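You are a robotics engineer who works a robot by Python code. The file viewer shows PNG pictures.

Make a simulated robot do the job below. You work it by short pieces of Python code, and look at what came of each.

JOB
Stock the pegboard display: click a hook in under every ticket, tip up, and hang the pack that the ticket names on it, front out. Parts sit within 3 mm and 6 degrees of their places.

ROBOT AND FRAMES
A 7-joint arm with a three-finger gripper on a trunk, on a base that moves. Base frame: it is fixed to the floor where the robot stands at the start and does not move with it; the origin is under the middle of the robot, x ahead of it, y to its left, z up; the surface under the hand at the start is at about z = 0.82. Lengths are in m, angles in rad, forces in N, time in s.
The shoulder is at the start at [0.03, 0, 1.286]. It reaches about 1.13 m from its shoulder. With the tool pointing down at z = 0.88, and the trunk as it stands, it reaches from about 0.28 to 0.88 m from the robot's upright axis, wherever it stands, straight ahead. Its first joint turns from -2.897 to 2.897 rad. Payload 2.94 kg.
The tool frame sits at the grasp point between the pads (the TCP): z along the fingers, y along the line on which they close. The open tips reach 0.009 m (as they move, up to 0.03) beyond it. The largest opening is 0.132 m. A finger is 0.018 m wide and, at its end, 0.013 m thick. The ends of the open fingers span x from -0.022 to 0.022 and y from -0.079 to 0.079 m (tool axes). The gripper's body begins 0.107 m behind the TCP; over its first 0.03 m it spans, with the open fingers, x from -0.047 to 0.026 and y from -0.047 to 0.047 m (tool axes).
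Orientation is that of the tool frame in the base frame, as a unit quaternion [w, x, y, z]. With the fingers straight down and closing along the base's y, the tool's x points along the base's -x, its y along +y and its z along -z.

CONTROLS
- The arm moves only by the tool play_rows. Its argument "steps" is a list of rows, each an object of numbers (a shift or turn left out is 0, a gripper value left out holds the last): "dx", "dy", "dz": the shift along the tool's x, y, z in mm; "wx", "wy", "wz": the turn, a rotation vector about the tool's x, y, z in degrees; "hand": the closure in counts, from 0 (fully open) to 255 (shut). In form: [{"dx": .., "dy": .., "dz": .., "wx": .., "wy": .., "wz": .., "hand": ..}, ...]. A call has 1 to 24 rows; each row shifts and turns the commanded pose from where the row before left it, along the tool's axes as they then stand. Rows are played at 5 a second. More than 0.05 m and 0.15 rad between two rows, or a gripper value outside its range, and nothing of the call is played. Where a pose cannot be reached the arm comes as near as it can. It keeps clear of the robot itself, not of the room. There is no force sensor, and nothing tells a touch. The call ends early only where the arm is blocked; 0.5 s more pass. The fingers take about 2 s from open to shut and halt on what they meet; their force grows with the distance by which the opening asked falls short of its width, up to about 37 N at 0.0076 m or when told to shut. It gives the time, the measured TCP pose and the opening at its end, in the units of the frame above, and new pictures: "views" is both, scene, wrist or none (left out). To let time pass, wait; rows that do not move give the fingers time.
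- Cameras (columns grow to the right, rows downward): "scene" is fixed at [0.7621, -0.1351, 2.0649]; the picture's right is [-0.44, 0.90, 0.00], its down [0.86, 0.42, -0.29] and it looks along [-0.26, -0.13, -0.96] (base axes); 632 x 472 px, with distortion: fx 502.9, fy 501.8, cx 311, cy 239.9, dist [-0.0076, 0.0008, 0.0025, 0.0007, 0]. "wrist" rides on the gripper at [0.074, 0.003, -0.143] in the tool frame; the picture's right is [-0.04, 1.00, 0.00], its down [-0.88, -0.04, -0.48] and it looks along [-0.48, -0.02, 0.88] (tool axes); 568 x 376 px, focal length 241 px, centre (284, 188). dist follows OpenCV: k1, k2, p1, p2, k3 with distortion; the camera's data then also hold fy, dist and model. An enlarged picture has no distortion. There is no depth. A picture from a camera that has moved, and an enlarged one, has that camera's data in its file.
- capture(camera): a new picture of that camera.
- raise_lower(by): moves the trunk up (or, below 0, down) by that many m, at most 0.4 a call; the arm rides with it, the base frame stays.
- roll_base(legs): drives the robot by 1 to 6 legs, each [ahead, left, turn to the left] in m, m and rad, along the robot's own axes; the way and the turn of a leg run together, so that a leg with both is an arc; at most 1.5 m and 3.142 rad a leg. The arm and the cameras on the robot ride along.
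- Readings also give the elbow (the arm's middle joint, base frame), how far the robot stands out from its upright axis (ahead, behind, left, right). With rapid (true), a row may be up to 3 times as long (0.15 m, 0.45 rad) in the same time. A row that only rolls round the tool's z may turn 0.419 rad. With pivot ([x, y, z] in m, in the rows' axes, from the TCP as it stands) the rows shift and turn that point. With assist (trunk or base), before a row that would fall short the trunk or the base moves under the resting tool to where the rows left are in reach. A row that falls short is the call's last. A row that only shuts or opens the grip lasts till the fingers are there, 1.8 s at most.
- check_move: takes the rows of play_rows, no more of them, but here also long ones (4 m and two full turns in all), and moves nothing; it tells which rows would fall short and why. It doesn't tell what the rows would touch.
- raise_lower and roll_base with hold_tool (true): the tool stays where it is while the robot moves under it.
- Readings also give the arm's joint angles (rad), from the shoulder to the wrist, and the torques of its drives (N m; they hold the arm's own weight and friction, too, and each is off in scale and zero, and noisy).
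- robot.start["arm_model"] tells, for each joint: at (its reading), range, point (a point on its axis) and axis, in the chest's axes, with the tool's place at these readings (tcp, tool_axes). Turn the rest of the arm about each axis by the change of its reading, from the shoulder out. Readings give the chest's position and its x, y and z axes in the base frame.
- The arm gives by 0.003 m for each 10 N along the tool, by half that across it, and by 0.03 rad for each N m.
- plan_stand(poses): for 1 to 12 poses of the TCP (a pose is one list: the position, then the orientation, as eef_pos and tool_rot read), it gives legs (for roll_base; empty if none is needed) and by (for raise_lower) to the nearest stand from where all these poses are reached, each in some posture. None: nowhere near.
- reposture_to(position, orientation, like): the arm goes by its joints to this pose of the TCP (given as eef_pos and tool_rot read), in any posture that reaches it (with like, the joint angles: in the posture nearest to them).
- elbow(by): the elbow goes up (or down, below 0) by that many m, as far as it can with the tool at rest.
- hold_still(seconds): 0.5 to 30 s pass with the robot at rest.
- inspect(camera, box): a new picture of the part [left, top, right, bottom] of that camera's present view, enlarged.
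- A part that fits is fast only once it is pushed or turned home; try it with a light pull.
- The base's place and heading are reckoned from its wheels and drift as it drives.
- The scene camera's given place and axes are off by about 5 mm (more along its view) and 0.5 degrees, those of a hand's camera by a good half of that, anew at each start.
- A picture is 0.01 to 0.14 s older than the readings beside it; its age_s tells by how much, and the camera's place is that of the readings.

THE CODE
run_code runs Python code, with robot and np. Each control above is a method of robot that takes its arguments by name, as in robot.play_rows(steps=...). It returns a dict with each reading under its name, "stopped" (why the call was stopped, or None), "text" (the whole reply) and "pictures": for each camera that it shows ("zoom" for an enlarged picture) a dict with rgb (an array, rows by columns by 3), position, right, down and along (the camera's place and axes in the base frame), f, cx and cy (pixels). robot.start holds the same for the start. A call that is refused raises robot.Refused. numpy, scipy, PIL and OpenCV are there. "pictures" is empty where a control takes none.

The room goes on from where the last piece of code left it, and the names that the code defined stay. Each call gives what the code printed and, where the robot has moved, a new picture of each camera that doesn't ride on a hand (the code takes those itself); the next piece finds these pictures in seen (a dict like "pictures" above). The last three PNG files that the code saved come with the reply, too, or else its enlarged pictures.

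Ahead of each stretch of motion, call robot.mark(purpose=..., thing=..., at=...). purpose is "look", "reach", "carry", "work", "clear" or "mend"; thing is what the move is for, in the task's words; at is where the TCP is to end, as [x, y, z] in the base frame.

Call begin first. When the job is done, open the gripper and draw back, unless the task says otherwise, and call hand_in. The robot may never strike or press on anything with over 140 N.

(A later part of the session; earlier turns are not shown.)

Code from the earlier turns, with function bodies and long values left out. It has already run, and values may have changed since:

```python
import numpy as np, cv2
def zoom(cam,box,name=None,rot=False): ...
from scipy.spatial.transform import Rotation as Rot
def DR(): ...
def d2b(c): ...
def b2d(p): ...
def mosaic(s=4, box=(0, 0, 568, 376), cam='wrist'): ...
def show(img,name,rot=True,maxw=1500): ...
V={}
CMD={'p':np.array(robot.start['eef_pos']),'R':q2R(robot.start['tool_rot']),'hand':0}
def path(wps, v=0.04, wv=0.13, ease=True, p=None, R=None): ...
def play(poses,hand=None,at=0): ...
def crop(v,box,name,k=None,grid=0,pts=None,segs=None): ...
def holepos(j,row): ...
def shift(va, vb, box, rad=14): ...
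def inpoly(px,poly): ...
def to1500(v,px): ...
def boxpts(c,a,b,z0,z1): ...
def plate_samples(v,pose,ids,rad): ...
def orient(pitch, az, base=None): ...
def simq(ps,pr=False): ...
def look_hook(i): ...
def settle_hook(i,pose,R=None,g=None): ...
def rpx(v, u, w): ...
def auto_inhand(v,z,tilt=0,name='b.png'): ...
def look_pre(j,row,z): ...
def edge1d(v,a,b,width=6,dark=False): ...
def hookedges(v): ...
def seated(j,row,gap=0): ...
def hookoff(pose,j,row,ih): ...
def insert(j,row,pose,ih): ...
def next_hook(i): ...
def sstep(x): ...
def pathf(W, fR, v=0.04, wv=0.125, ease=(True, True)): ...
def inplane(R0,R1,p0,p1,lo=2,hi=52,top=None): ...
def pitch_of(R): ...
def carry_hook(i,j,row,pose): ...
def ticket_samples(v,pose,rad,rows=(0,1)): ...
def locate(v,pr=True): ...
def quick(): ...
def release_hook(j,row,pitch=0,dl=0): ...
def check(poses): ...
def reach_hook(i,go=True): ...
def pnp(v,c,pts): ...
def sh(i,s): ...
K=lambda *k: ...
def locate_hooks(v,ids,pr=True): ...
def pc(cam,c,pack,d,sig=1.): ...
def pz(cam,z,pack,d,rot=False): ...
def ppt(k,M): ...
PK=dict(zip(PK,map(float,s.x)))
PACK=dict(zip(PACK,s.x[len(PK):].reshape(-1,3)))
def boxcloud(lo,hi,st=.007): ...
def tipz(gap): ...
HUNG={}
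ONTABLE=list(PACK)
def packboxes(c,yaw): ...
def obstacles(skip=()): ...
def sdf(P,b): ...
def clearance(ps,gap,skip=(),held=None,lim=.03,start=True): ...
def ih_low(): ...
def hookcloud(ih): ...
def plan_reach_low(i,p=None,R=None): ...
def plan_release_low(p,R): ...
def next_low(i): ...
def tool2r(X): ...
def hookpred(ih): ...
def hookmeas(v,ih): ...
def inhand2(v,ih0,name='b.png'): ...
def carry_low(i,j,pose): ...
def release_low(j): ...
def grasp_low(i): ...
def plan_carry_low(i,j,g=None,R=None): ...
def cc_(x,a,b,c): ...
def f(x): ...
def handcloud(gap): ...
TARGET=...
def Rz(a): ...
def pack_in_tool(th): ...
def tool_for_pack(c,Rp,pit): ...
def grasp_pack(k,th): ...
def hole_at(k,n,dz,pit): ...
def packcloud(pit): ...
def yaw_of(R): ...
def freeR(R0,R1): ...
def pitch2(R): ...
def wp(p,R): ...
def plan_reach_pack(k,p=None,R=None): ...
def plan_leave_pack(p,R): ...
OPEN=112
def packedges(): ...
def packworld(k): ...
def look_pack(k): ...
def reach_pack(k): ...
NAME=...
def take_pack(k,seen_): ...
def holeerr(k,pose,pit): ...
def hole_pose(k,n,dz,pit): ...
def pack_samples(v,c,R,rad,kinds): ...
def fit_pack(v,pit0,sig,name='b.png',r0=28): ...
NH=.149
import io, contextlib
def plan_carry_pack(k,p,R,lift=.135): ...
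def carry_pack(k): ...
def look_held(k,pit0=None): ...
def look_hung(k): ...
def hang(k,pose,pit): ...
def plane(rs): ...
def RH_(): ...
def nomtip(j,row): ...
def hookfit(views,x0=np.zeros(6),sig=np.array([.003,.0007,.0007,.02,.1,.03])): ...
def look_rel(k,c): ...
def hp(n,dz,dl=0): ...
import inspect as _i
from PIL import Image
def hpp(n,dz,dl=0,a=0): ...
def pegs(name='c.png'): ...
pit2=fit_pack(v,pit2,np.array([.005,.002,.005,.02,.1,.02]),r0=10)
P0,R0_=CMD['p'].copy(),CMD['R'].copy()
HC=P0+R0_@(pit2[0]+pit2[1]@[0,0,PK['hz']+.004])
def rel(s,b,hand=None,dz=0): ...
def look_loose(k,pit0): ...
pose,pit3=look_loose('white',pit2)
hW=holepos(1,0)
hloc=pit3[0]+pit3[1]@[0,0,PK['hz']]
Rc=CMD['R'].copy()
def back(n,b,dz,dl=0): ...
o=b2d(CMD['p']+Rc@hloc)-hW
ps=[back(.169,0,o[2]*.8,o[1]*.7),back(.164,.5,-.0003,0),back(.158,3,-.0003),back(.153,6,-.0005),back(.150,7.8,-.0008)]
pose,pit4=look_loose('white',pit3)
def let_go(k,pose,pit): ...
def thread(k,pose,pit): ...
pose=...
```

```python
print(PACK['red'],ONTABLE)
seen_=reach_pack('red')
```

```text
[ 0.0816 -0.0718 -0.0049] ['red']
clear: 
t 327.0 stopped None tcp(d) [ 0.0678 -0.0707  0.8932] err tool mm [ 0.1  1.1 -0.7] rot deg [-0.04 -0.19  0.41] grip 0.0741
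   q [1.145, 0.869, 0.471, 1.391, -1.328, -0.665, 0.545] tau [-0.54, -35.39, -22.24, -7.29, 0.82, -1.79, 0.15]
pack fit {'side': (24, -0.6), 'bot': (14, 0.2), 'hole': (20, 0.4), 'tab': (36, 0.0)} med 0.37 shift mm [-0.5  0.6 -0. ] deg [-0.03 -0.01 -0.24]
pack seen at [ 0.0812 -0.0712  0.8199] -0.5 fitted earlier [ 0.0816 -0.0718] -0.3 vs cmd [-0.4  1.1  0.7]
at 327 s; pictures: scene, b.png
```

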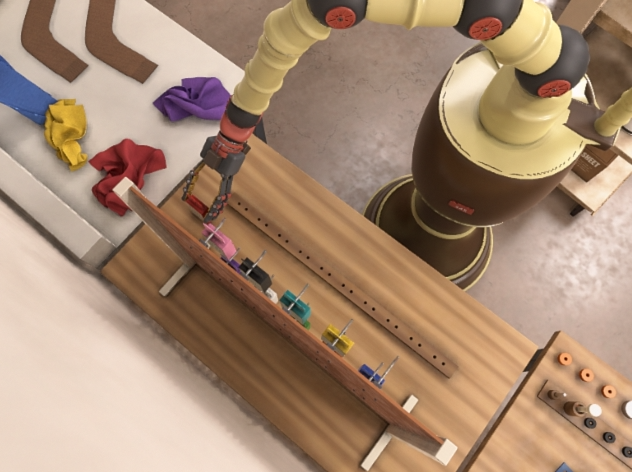

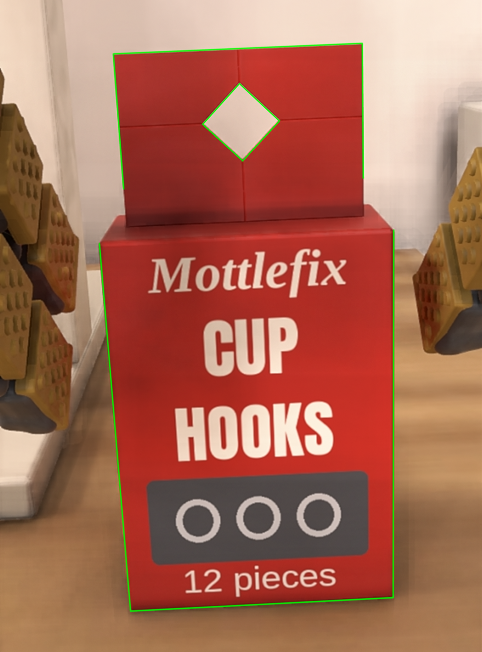

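```python
take_pack('red',seen_); pose,pit=carry_pack('red')
crop(V['cur'],(700,0,1600,800),'a.png',k=1.1)
```

```text
t 329.5 stopped None tcp(d) [ 0.0678 -0.0722  0.8817] err tool mm [-0.7 -1.1 -0.7] rot deg [ 0.18 -0.01 -0.31] grip 0.0552
   q [1.141, 0.89, 0.482, 1.372, -1.306, -0.66, 0.515] tau [-0.61, -36.09, -21.79, -6.38, 0.49, -1.79, 0.14]
lift 0.07 rows 20
clear: held-set41 9@18
t 334.6 stopped None tcp(d) [0.0788 0.517  1.1402] err tool mm [ 3.3  0.5 -1.4] rot deg [-0.12 -0.18 -0.04] grip 0.0552
   q [-0.047, -0.037, 0.637, 2.054, 0.518, -0.384, -0.312] tau [0.03, -19.43, -20.48, -9.18, -0.01, -2.04, 0.03]
locate edges 112 blobs 6 med px 0.14 vs reading [-0.3 -0.3 -0.1 -0.3  3.   1.1] tcp [0.0792 0.5172 1.1403] vs cmd(d) [-2.9  0.7 -1.5] [-0.09  0.07  0.02]
pack fit {'side': (24, 1.2), 'bot': (14, -0.9), 'hole': (20, 0.3), 'tab': (36, 1.0)} med 1.04 shift mm [ 0.2 -0.1  0.6] deg [0.3  0.57 0.02]
hole n 0.0932, left 0.3, above rod 7.1 mm pack turn(n,l,z) [0.4 0.6 0.1]
at 335 s; pictures: scene, b.png, a.png
```

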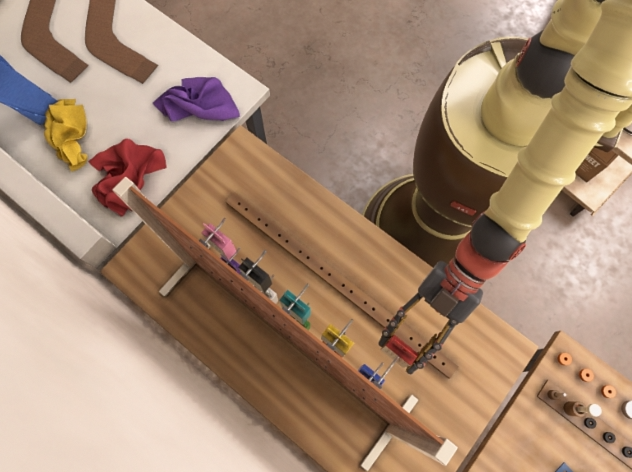

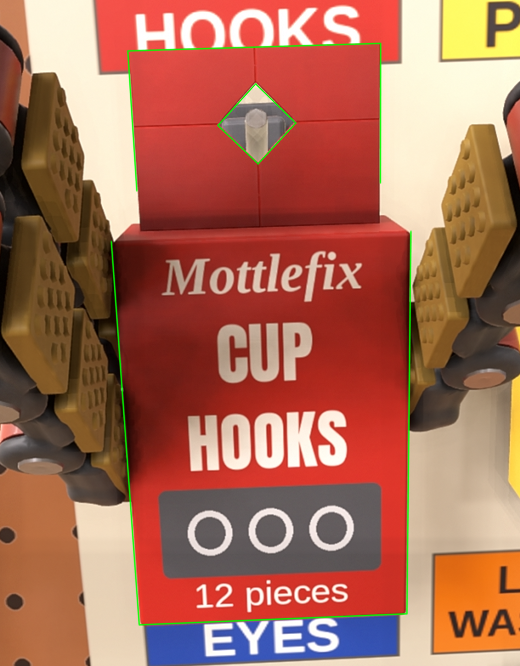

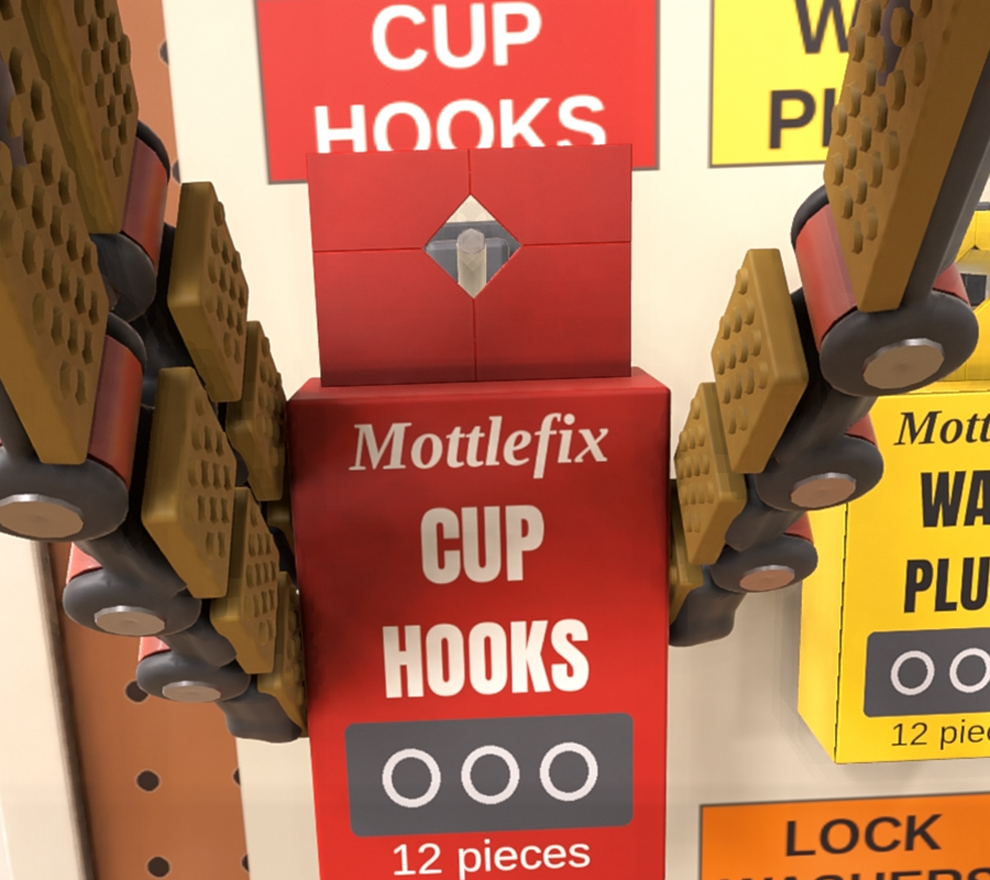

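```python
CMD['p'],CMD['R']=(CMD['p']+pose[0])/2,pose[1]
ps=[hole_pose('red',n,dz,pit) for n,dz in ((.099,.0085),(.104,.0085),(.107,.0082))]
check(ps); play(ps); pose,pit=look_held('red',pit)
```

```text
t 335.6 stopped None tcp(d) [0.0928 0.5168 1.142 ] err tool mm [-0.3 -0.1 -0.6] rot deg [ 0.27 -0.12 -0.33] grip 0.0552
   q [-0.044, -0.012, 0.625, 2.032, 0.536, -0.38, -0.34] tau [-0.4, -20.38, -20.6, -8.98, -0.14, -2.15, 0.1]
locate edges 112 blobs 6 med px 0.16 vs reading [-1.5 -0.2 -0.5 -2.9  3.3  2.5] tcp [0.091  0.5163 1.141 ] vs cmd(d) [-2.1 -0.5 -0.4] [ 0.08  0.02 -0.22]
pack fit {'side': (24, 1.1), 'bot': (14, -0.7), 'hole': (20, 0.2), 'tab': (36, 1.0)} med 0.99 shift mm [ 0.2 -0.1  0.6] deg [0.3  0.57 0.02]
hole n 0.1049, left -0.4, above rod 7.9 mm pack turn(n,l,z) [0.1 0.6 0.1]
at 336 s; pictures: scene, b.png
```

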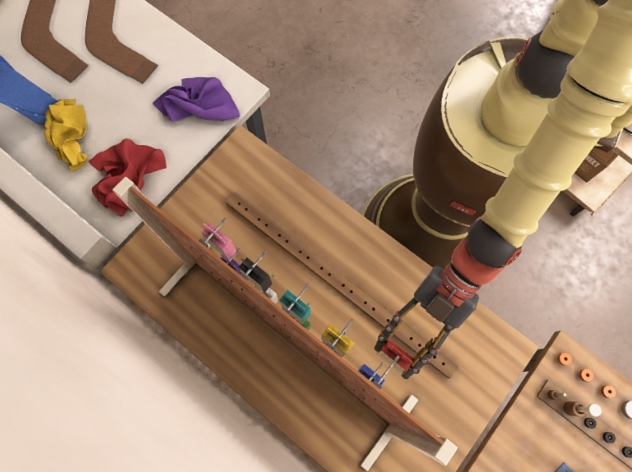

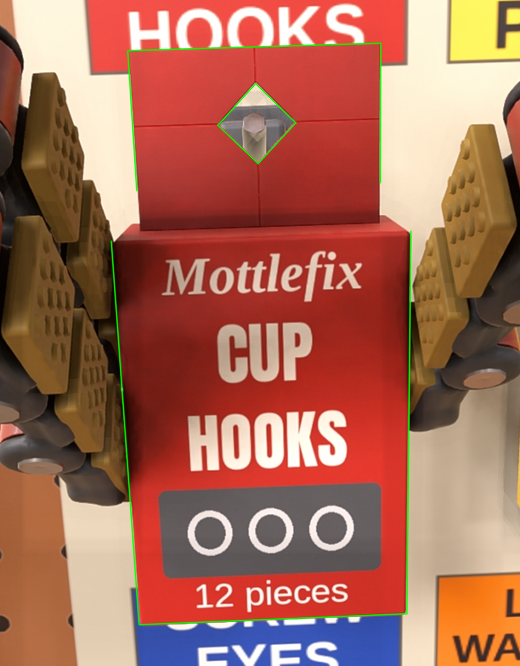

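```python
CMD['p'],CMD['R']=pose
ps=[hole_pose('red',n,dz,pit) for n,dz in ((.1095,.0072),(.1165,.0037),(.1235,.0006),(.134,-.0002),(.144,-.0005),(NH,-.0008))]
check(ps); play(ps); pose,pit=look_held('red',pit); pgs=pegs()
```

```text
t 337.5 stopped None tcp(d) [0.136  0.5175 1.1319] err tool mm [-0.3  0.6  1. ] rot deg [-0.04  0.06 -0.21] grip 0.0552
   q [-0.017, 0.082, 0.613, 1.92, 0.517, -0.342, -0.34] tau [-0.24, -22.91, -22.01, -9.67, 0.0, -2.0, 0.05]
locate edges 92 blobs 6 med px 0.13 vs reading [-1.1 -0.  -0.3 -0.1  2.   1.7] tcp [0.1356 0.517  1.132 ] vs cmd(d) [ 0.6  0.1 -0.3] [ 0.01  0.24 -0.13]
pack fit {'side': (24, 1.1), 'bot': (14, -0.8), 'hole': (20, -0.1), 'tab': (36, 0.8)} med 0.95 shift mm [ 0.2 -0.1  0.6] deg [0.29 0.54 0.01]
hole n 0.1497, left 0.2, above rod -1.2 mm pack turn(n,l,z) [0.2 0.8 0.1]
row 1 peg lengths mm ['2.52', '2.71', '2.60', '2.58', '2.50', '2.64', '2.39', '2.25', '2.65', '2.64']
row 0 peg lengths mm ['2.39', '2.44', '2.40', '2.46', '2.45', '2.19', '2.33', '2.24', '2.19', '2.14']
at 337 s; pictures: scene, b.png, c.png
```

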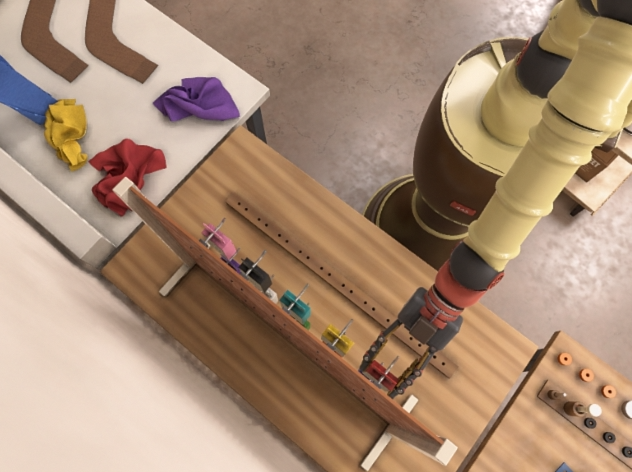

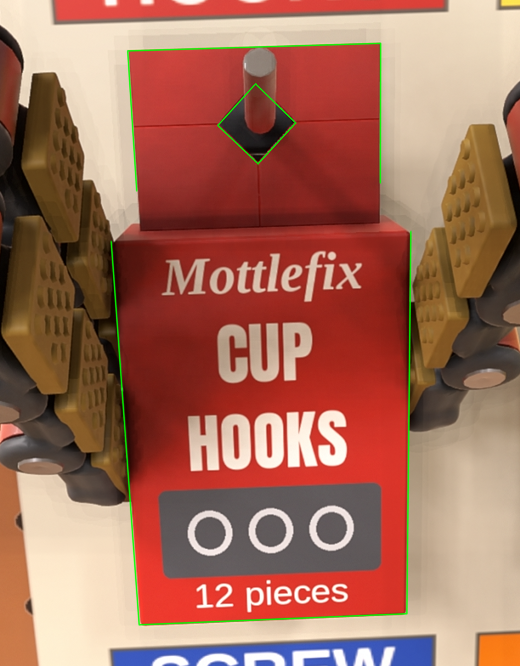

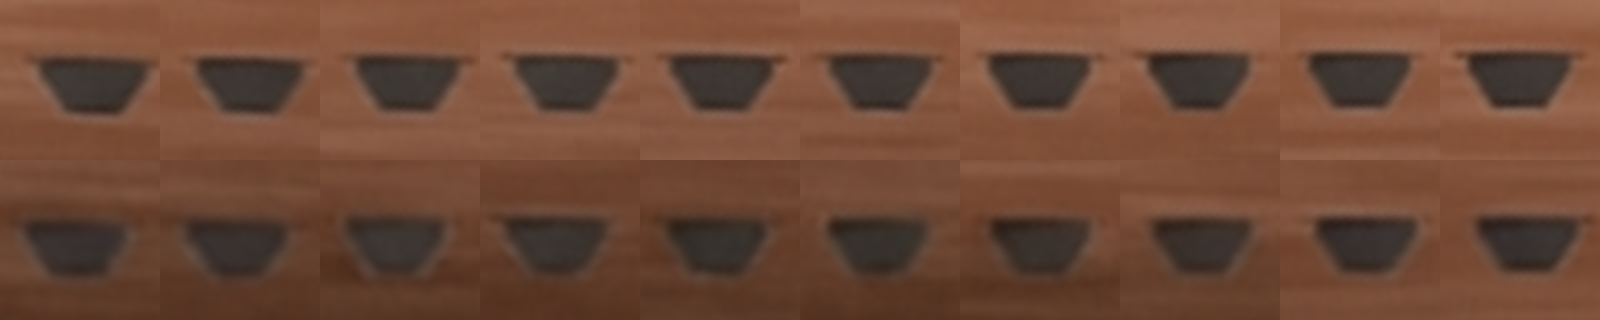

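```python
o=holeerr('red',pose,pit); R=CMD['R'].copy(); p=CMD['p']+DR()@[0,-o[1]*.7,min(0,-.0019-o[2])]; c=b2d(p)
lv=path([(d2b(c+[-.03,0,.012]),R),(d2b(c+[-.085,0,.030]),R),(d2b(c+[-.20,-.05,.035]),R)],v=.038,p=p,R=R)
i0=next(i for i,x in enumerate(lv) if b2d(x[0])[0]<c[0]-.06); lv[i0][2]=0
ps=[[p,R,None],[p,R,OPEN+8],[p,R,None]]+lv
h=holepos(4,1); HUNG['red']=np.array([NH,h[1],h[2]-.0042-PK['hz']])
print(len(ps),i0,[b2d(x[0]).round(3) for x in lv])
clearance(ps[:3+i0],.07,skip=('red',)); b=clearance(ps[3+i0-1:],.132,start=False); check(ps)
assert all(v[0]>.008 for v in b.values())
robot.mark(purpose='clear',thing='pack CUP HOOKS',at=[float(x) for x in ps[-1][0]]); r=play(ps); print(r['text'])
v=mosaic(3); V['cur']=v; show(v,'a.png'); pgs=pegs()
```

```text
hole n 0.1497, left 0.2, above rod -1.2 mm pack turn(n,l,z) [0.2 0.8 0.1]
10 2 [array([0.118, 0.517, 1.139]), array([0.083, 0.517, 1.153]), array([0.046, 0.517, 1.162]), array([0.01 , 0.51 , 1.164]), array([-0.024,  0.494,  1.166]), array([-0.056,  0.473,  1.167]), array([-0.065,  0.467,  1.167])]
clear: tips-board 16@0, fingers-yellow 18@0, tips-yellow 26@0, fingers-board 28@0, fingers-set41 28@0
clear: fingers-set31 28@0, tips-set31 28@0
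t 340.3 stopped None tcp(d) [-0.0627  0.4682  1.166 ] err tool mm [-1.   1.4  2.1] rot deg [-0.28 -0.15  0.16] grip 0.1317
   q [0.002, -0.408, 0.663, 2.412, 0.403, -0.386, -0.236] tau [-0.56, -10.14, -16.1, -8.14, -0.03, -1.87, 0.14]
time: 340.3
eef_pos: [0.4615, -0.0393, 1.166]
tool_rot: [0.406, 0.096, 0.908, -0.04]
grip_width: 0.1317
joint angles: [0.002, -0.408, 0.663, 2.412, 0.403, -0.386, -0.236]
joint torques: [-0.56, -10.14, -16.1, -8.14, -0.03, -1.87, 0.14]
elbow: [0.0384, -0.0002, 1.6962]
joints allow a turn about the tool's z of: [5.411, -2.793]
trunk travel left (down, up): [-0.35, 0.19]
robot x, y, heading: [0.0006, -0.0019, 0.005]
stands out: [0.498, 0.27, 0.271, 0.27]
chest position: [0.003, 0.0018, 1.283]
chest axes: [[1.0, 0.0, -0.0022], [0.0, 1.0, -0.0009], [0.0022, 0.0009, 1.0]]
row 1 peg lengths mm ['2.55', '2.64', '2.64', '2.57', '2.42', '2.63', '2.48', '2.27', '2.69', '2.72']
row 0 peg lengths mm ['2.49', '2.47', '2.52', '2.52', '2.47', '2.34', '2.36', '2.21', '2.16', '2.14']
at 340 s; pictures: scene, a.png, c.png
```

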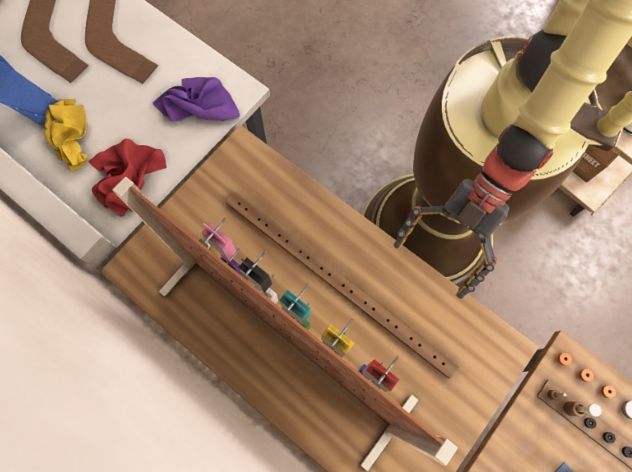

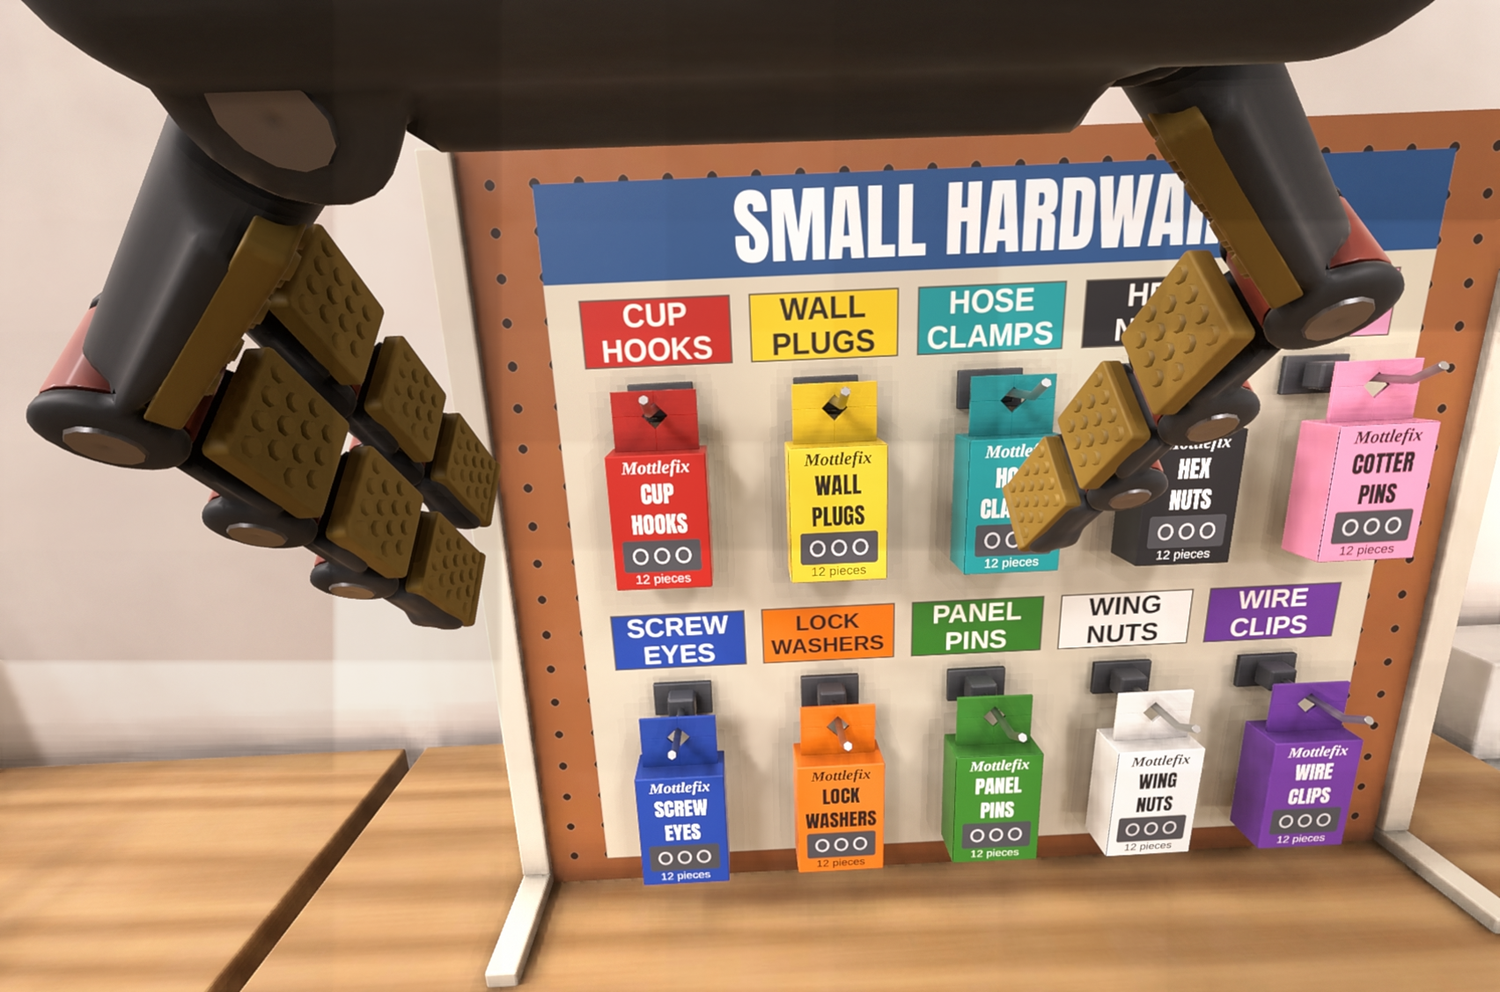

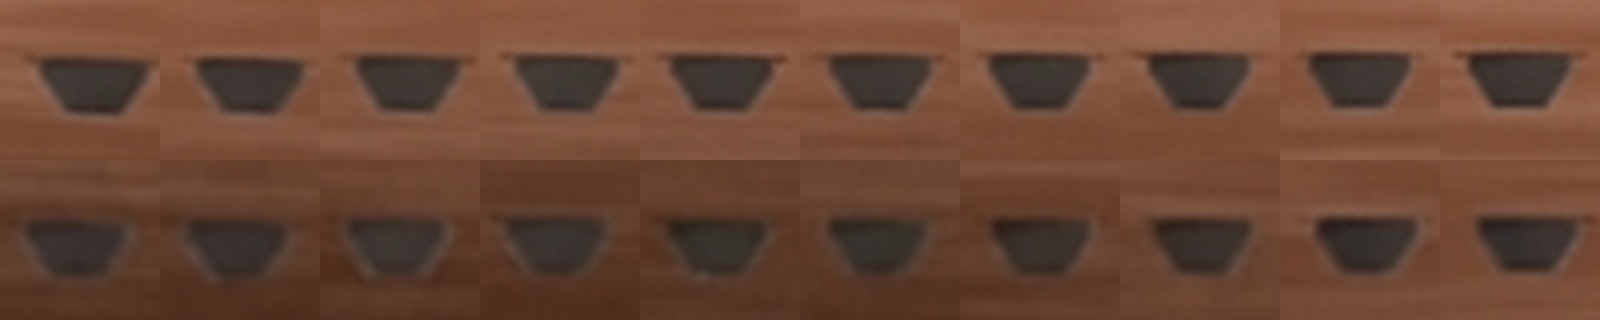

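```python
v=mosaic(4); V['cur']=v; pose=locate(v); p,R=pose
for k in ['red','yellow','pink','blue','orange','green','white','purple']:
    try:
        with contextlib.redirect_stdout(io.StringIO()):
            pt=fit_pack(v,(R.T@(d2b(HUNG[k])-p),R.T@DR()),np.array([.005,.002,.002,.05,.05,.08]),r0=12,name=None)
        print(k,NAME[k],end=': '); holeerr(k,pose,pt)
    except Exception as e: print(k,'fit failed',e)
s0=robot.start['pictures']['scene']['rgb']; s1=robot.capture(camera='scene')['pictures']['scene']['rgb']
Image.fromarray(np.hstack([s0,s1])).save('s.png')
zoom('scene',[175,205,425,405],'c.png');
```

```text
locate edges 163 blobs 32 med px 0.21 vs reading [-2.  -0.1  0.  -0.4  0.5  0.8] tcp [-0.0647  0.4673  1.1655] vs cmd(d) [ 0.2  0.6 -1.2] [-0.32 -0.08  0.16]
red CUP HOOKS: hole n 0.1465, left -0.1, above rod -3.9 mm pack turn(n,l,z) [ 0.1 -0.4 -0.6]
yellow WALL PLUGS: hole n 0.1477, left 0.1, above rod -4.0 mm pack turn(n,l,z) [0.3 1.1 0.3]
pink COTTER PINS: hole n 0.1426, left 0.5, above rod -4.4 mm pack turn(n,l,z) [-0.3  0.1 -1.5]
blue SCREW EYES: hole n 0.1434, left -0.1, above rod -3.5 mm pack turn(n,l,z) [ 0.4 -0.2  0.7]
orange LOCK WASHERS: hole n 0.1481, left -0.0, above rod -4.0 mm pack turn(n,l,z) [0.2 0.1 0.4]
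green PANEL PINS: hole n 0.1495, left 0.3, above rod -3.6 mm pack turn(n,l,z) [-0.1  0.3 -0.7]
white WING NUTS: hole n 0.1454, left 1.0, above rod -3.2 mm pack turn(n,l,z) [ 0.  -1.4  0.1]
purple WIRE CLIPS: hole n 0.1462, left 1.8, above rod -3.0 mm pack turn(n,l,z) [-0.3 -0.5 -1.1]
at 340 s; pictures: s.png, c.png
```

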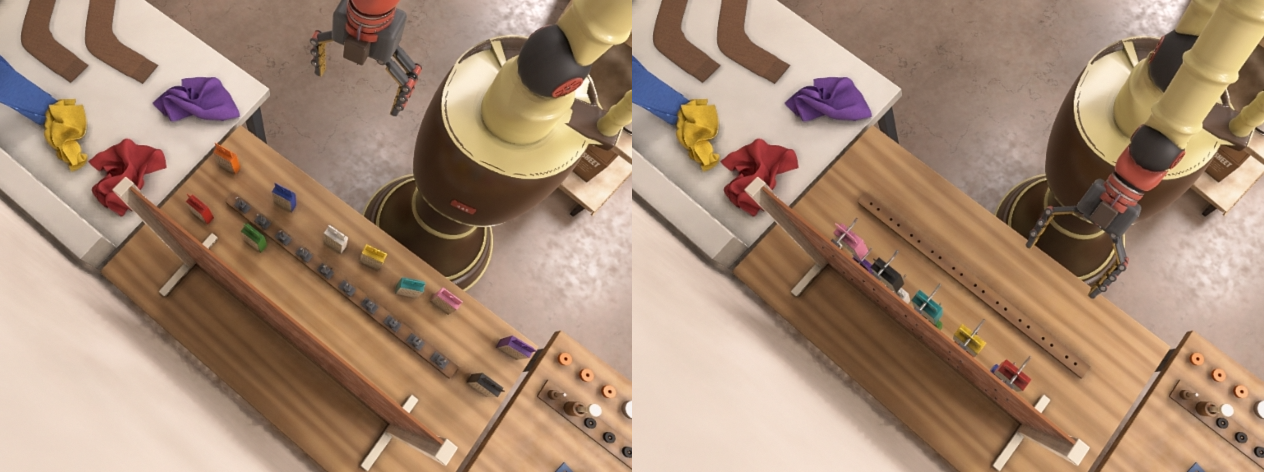

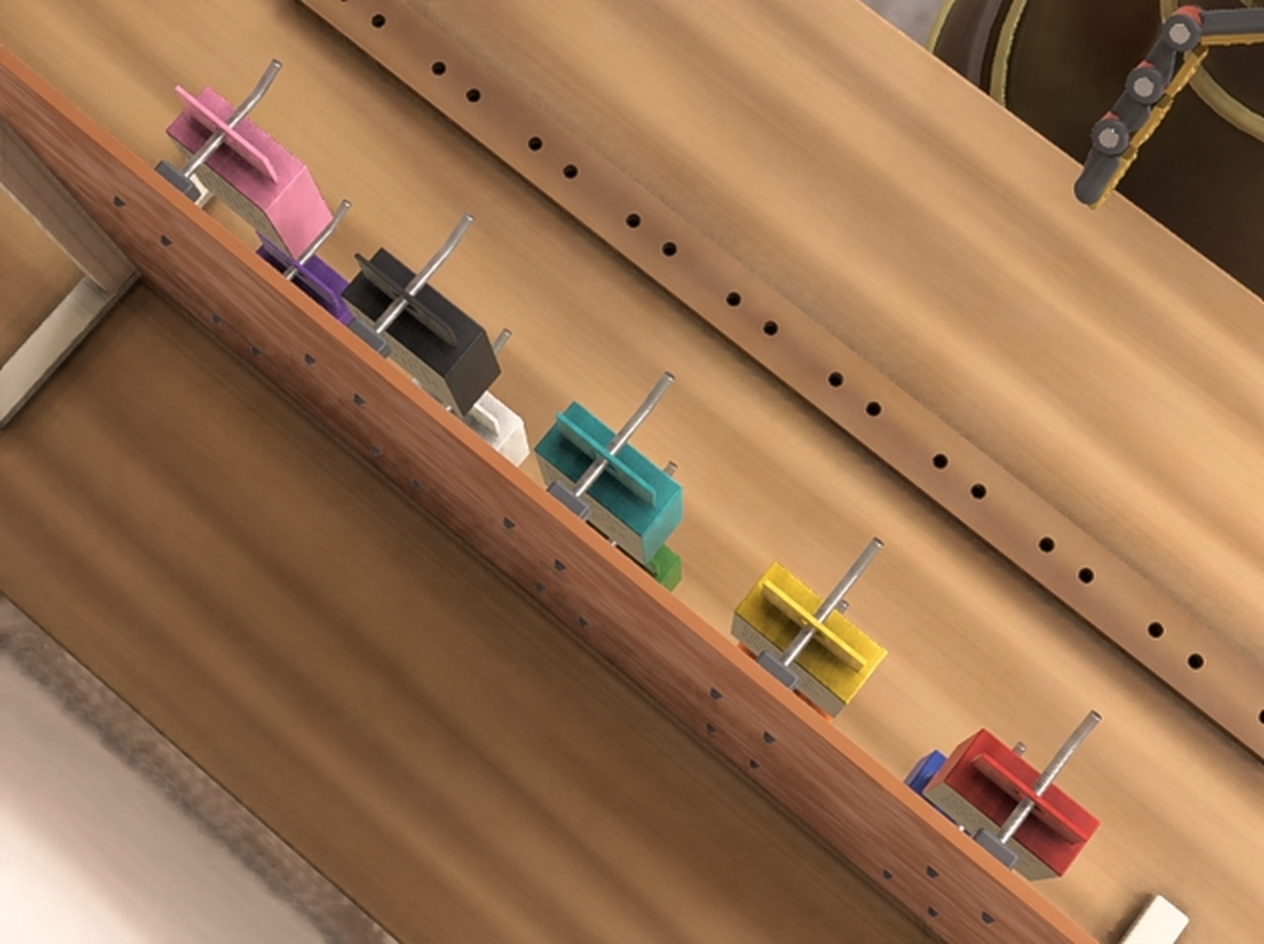

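Request:
hand_in()

```text
Handed in.
```

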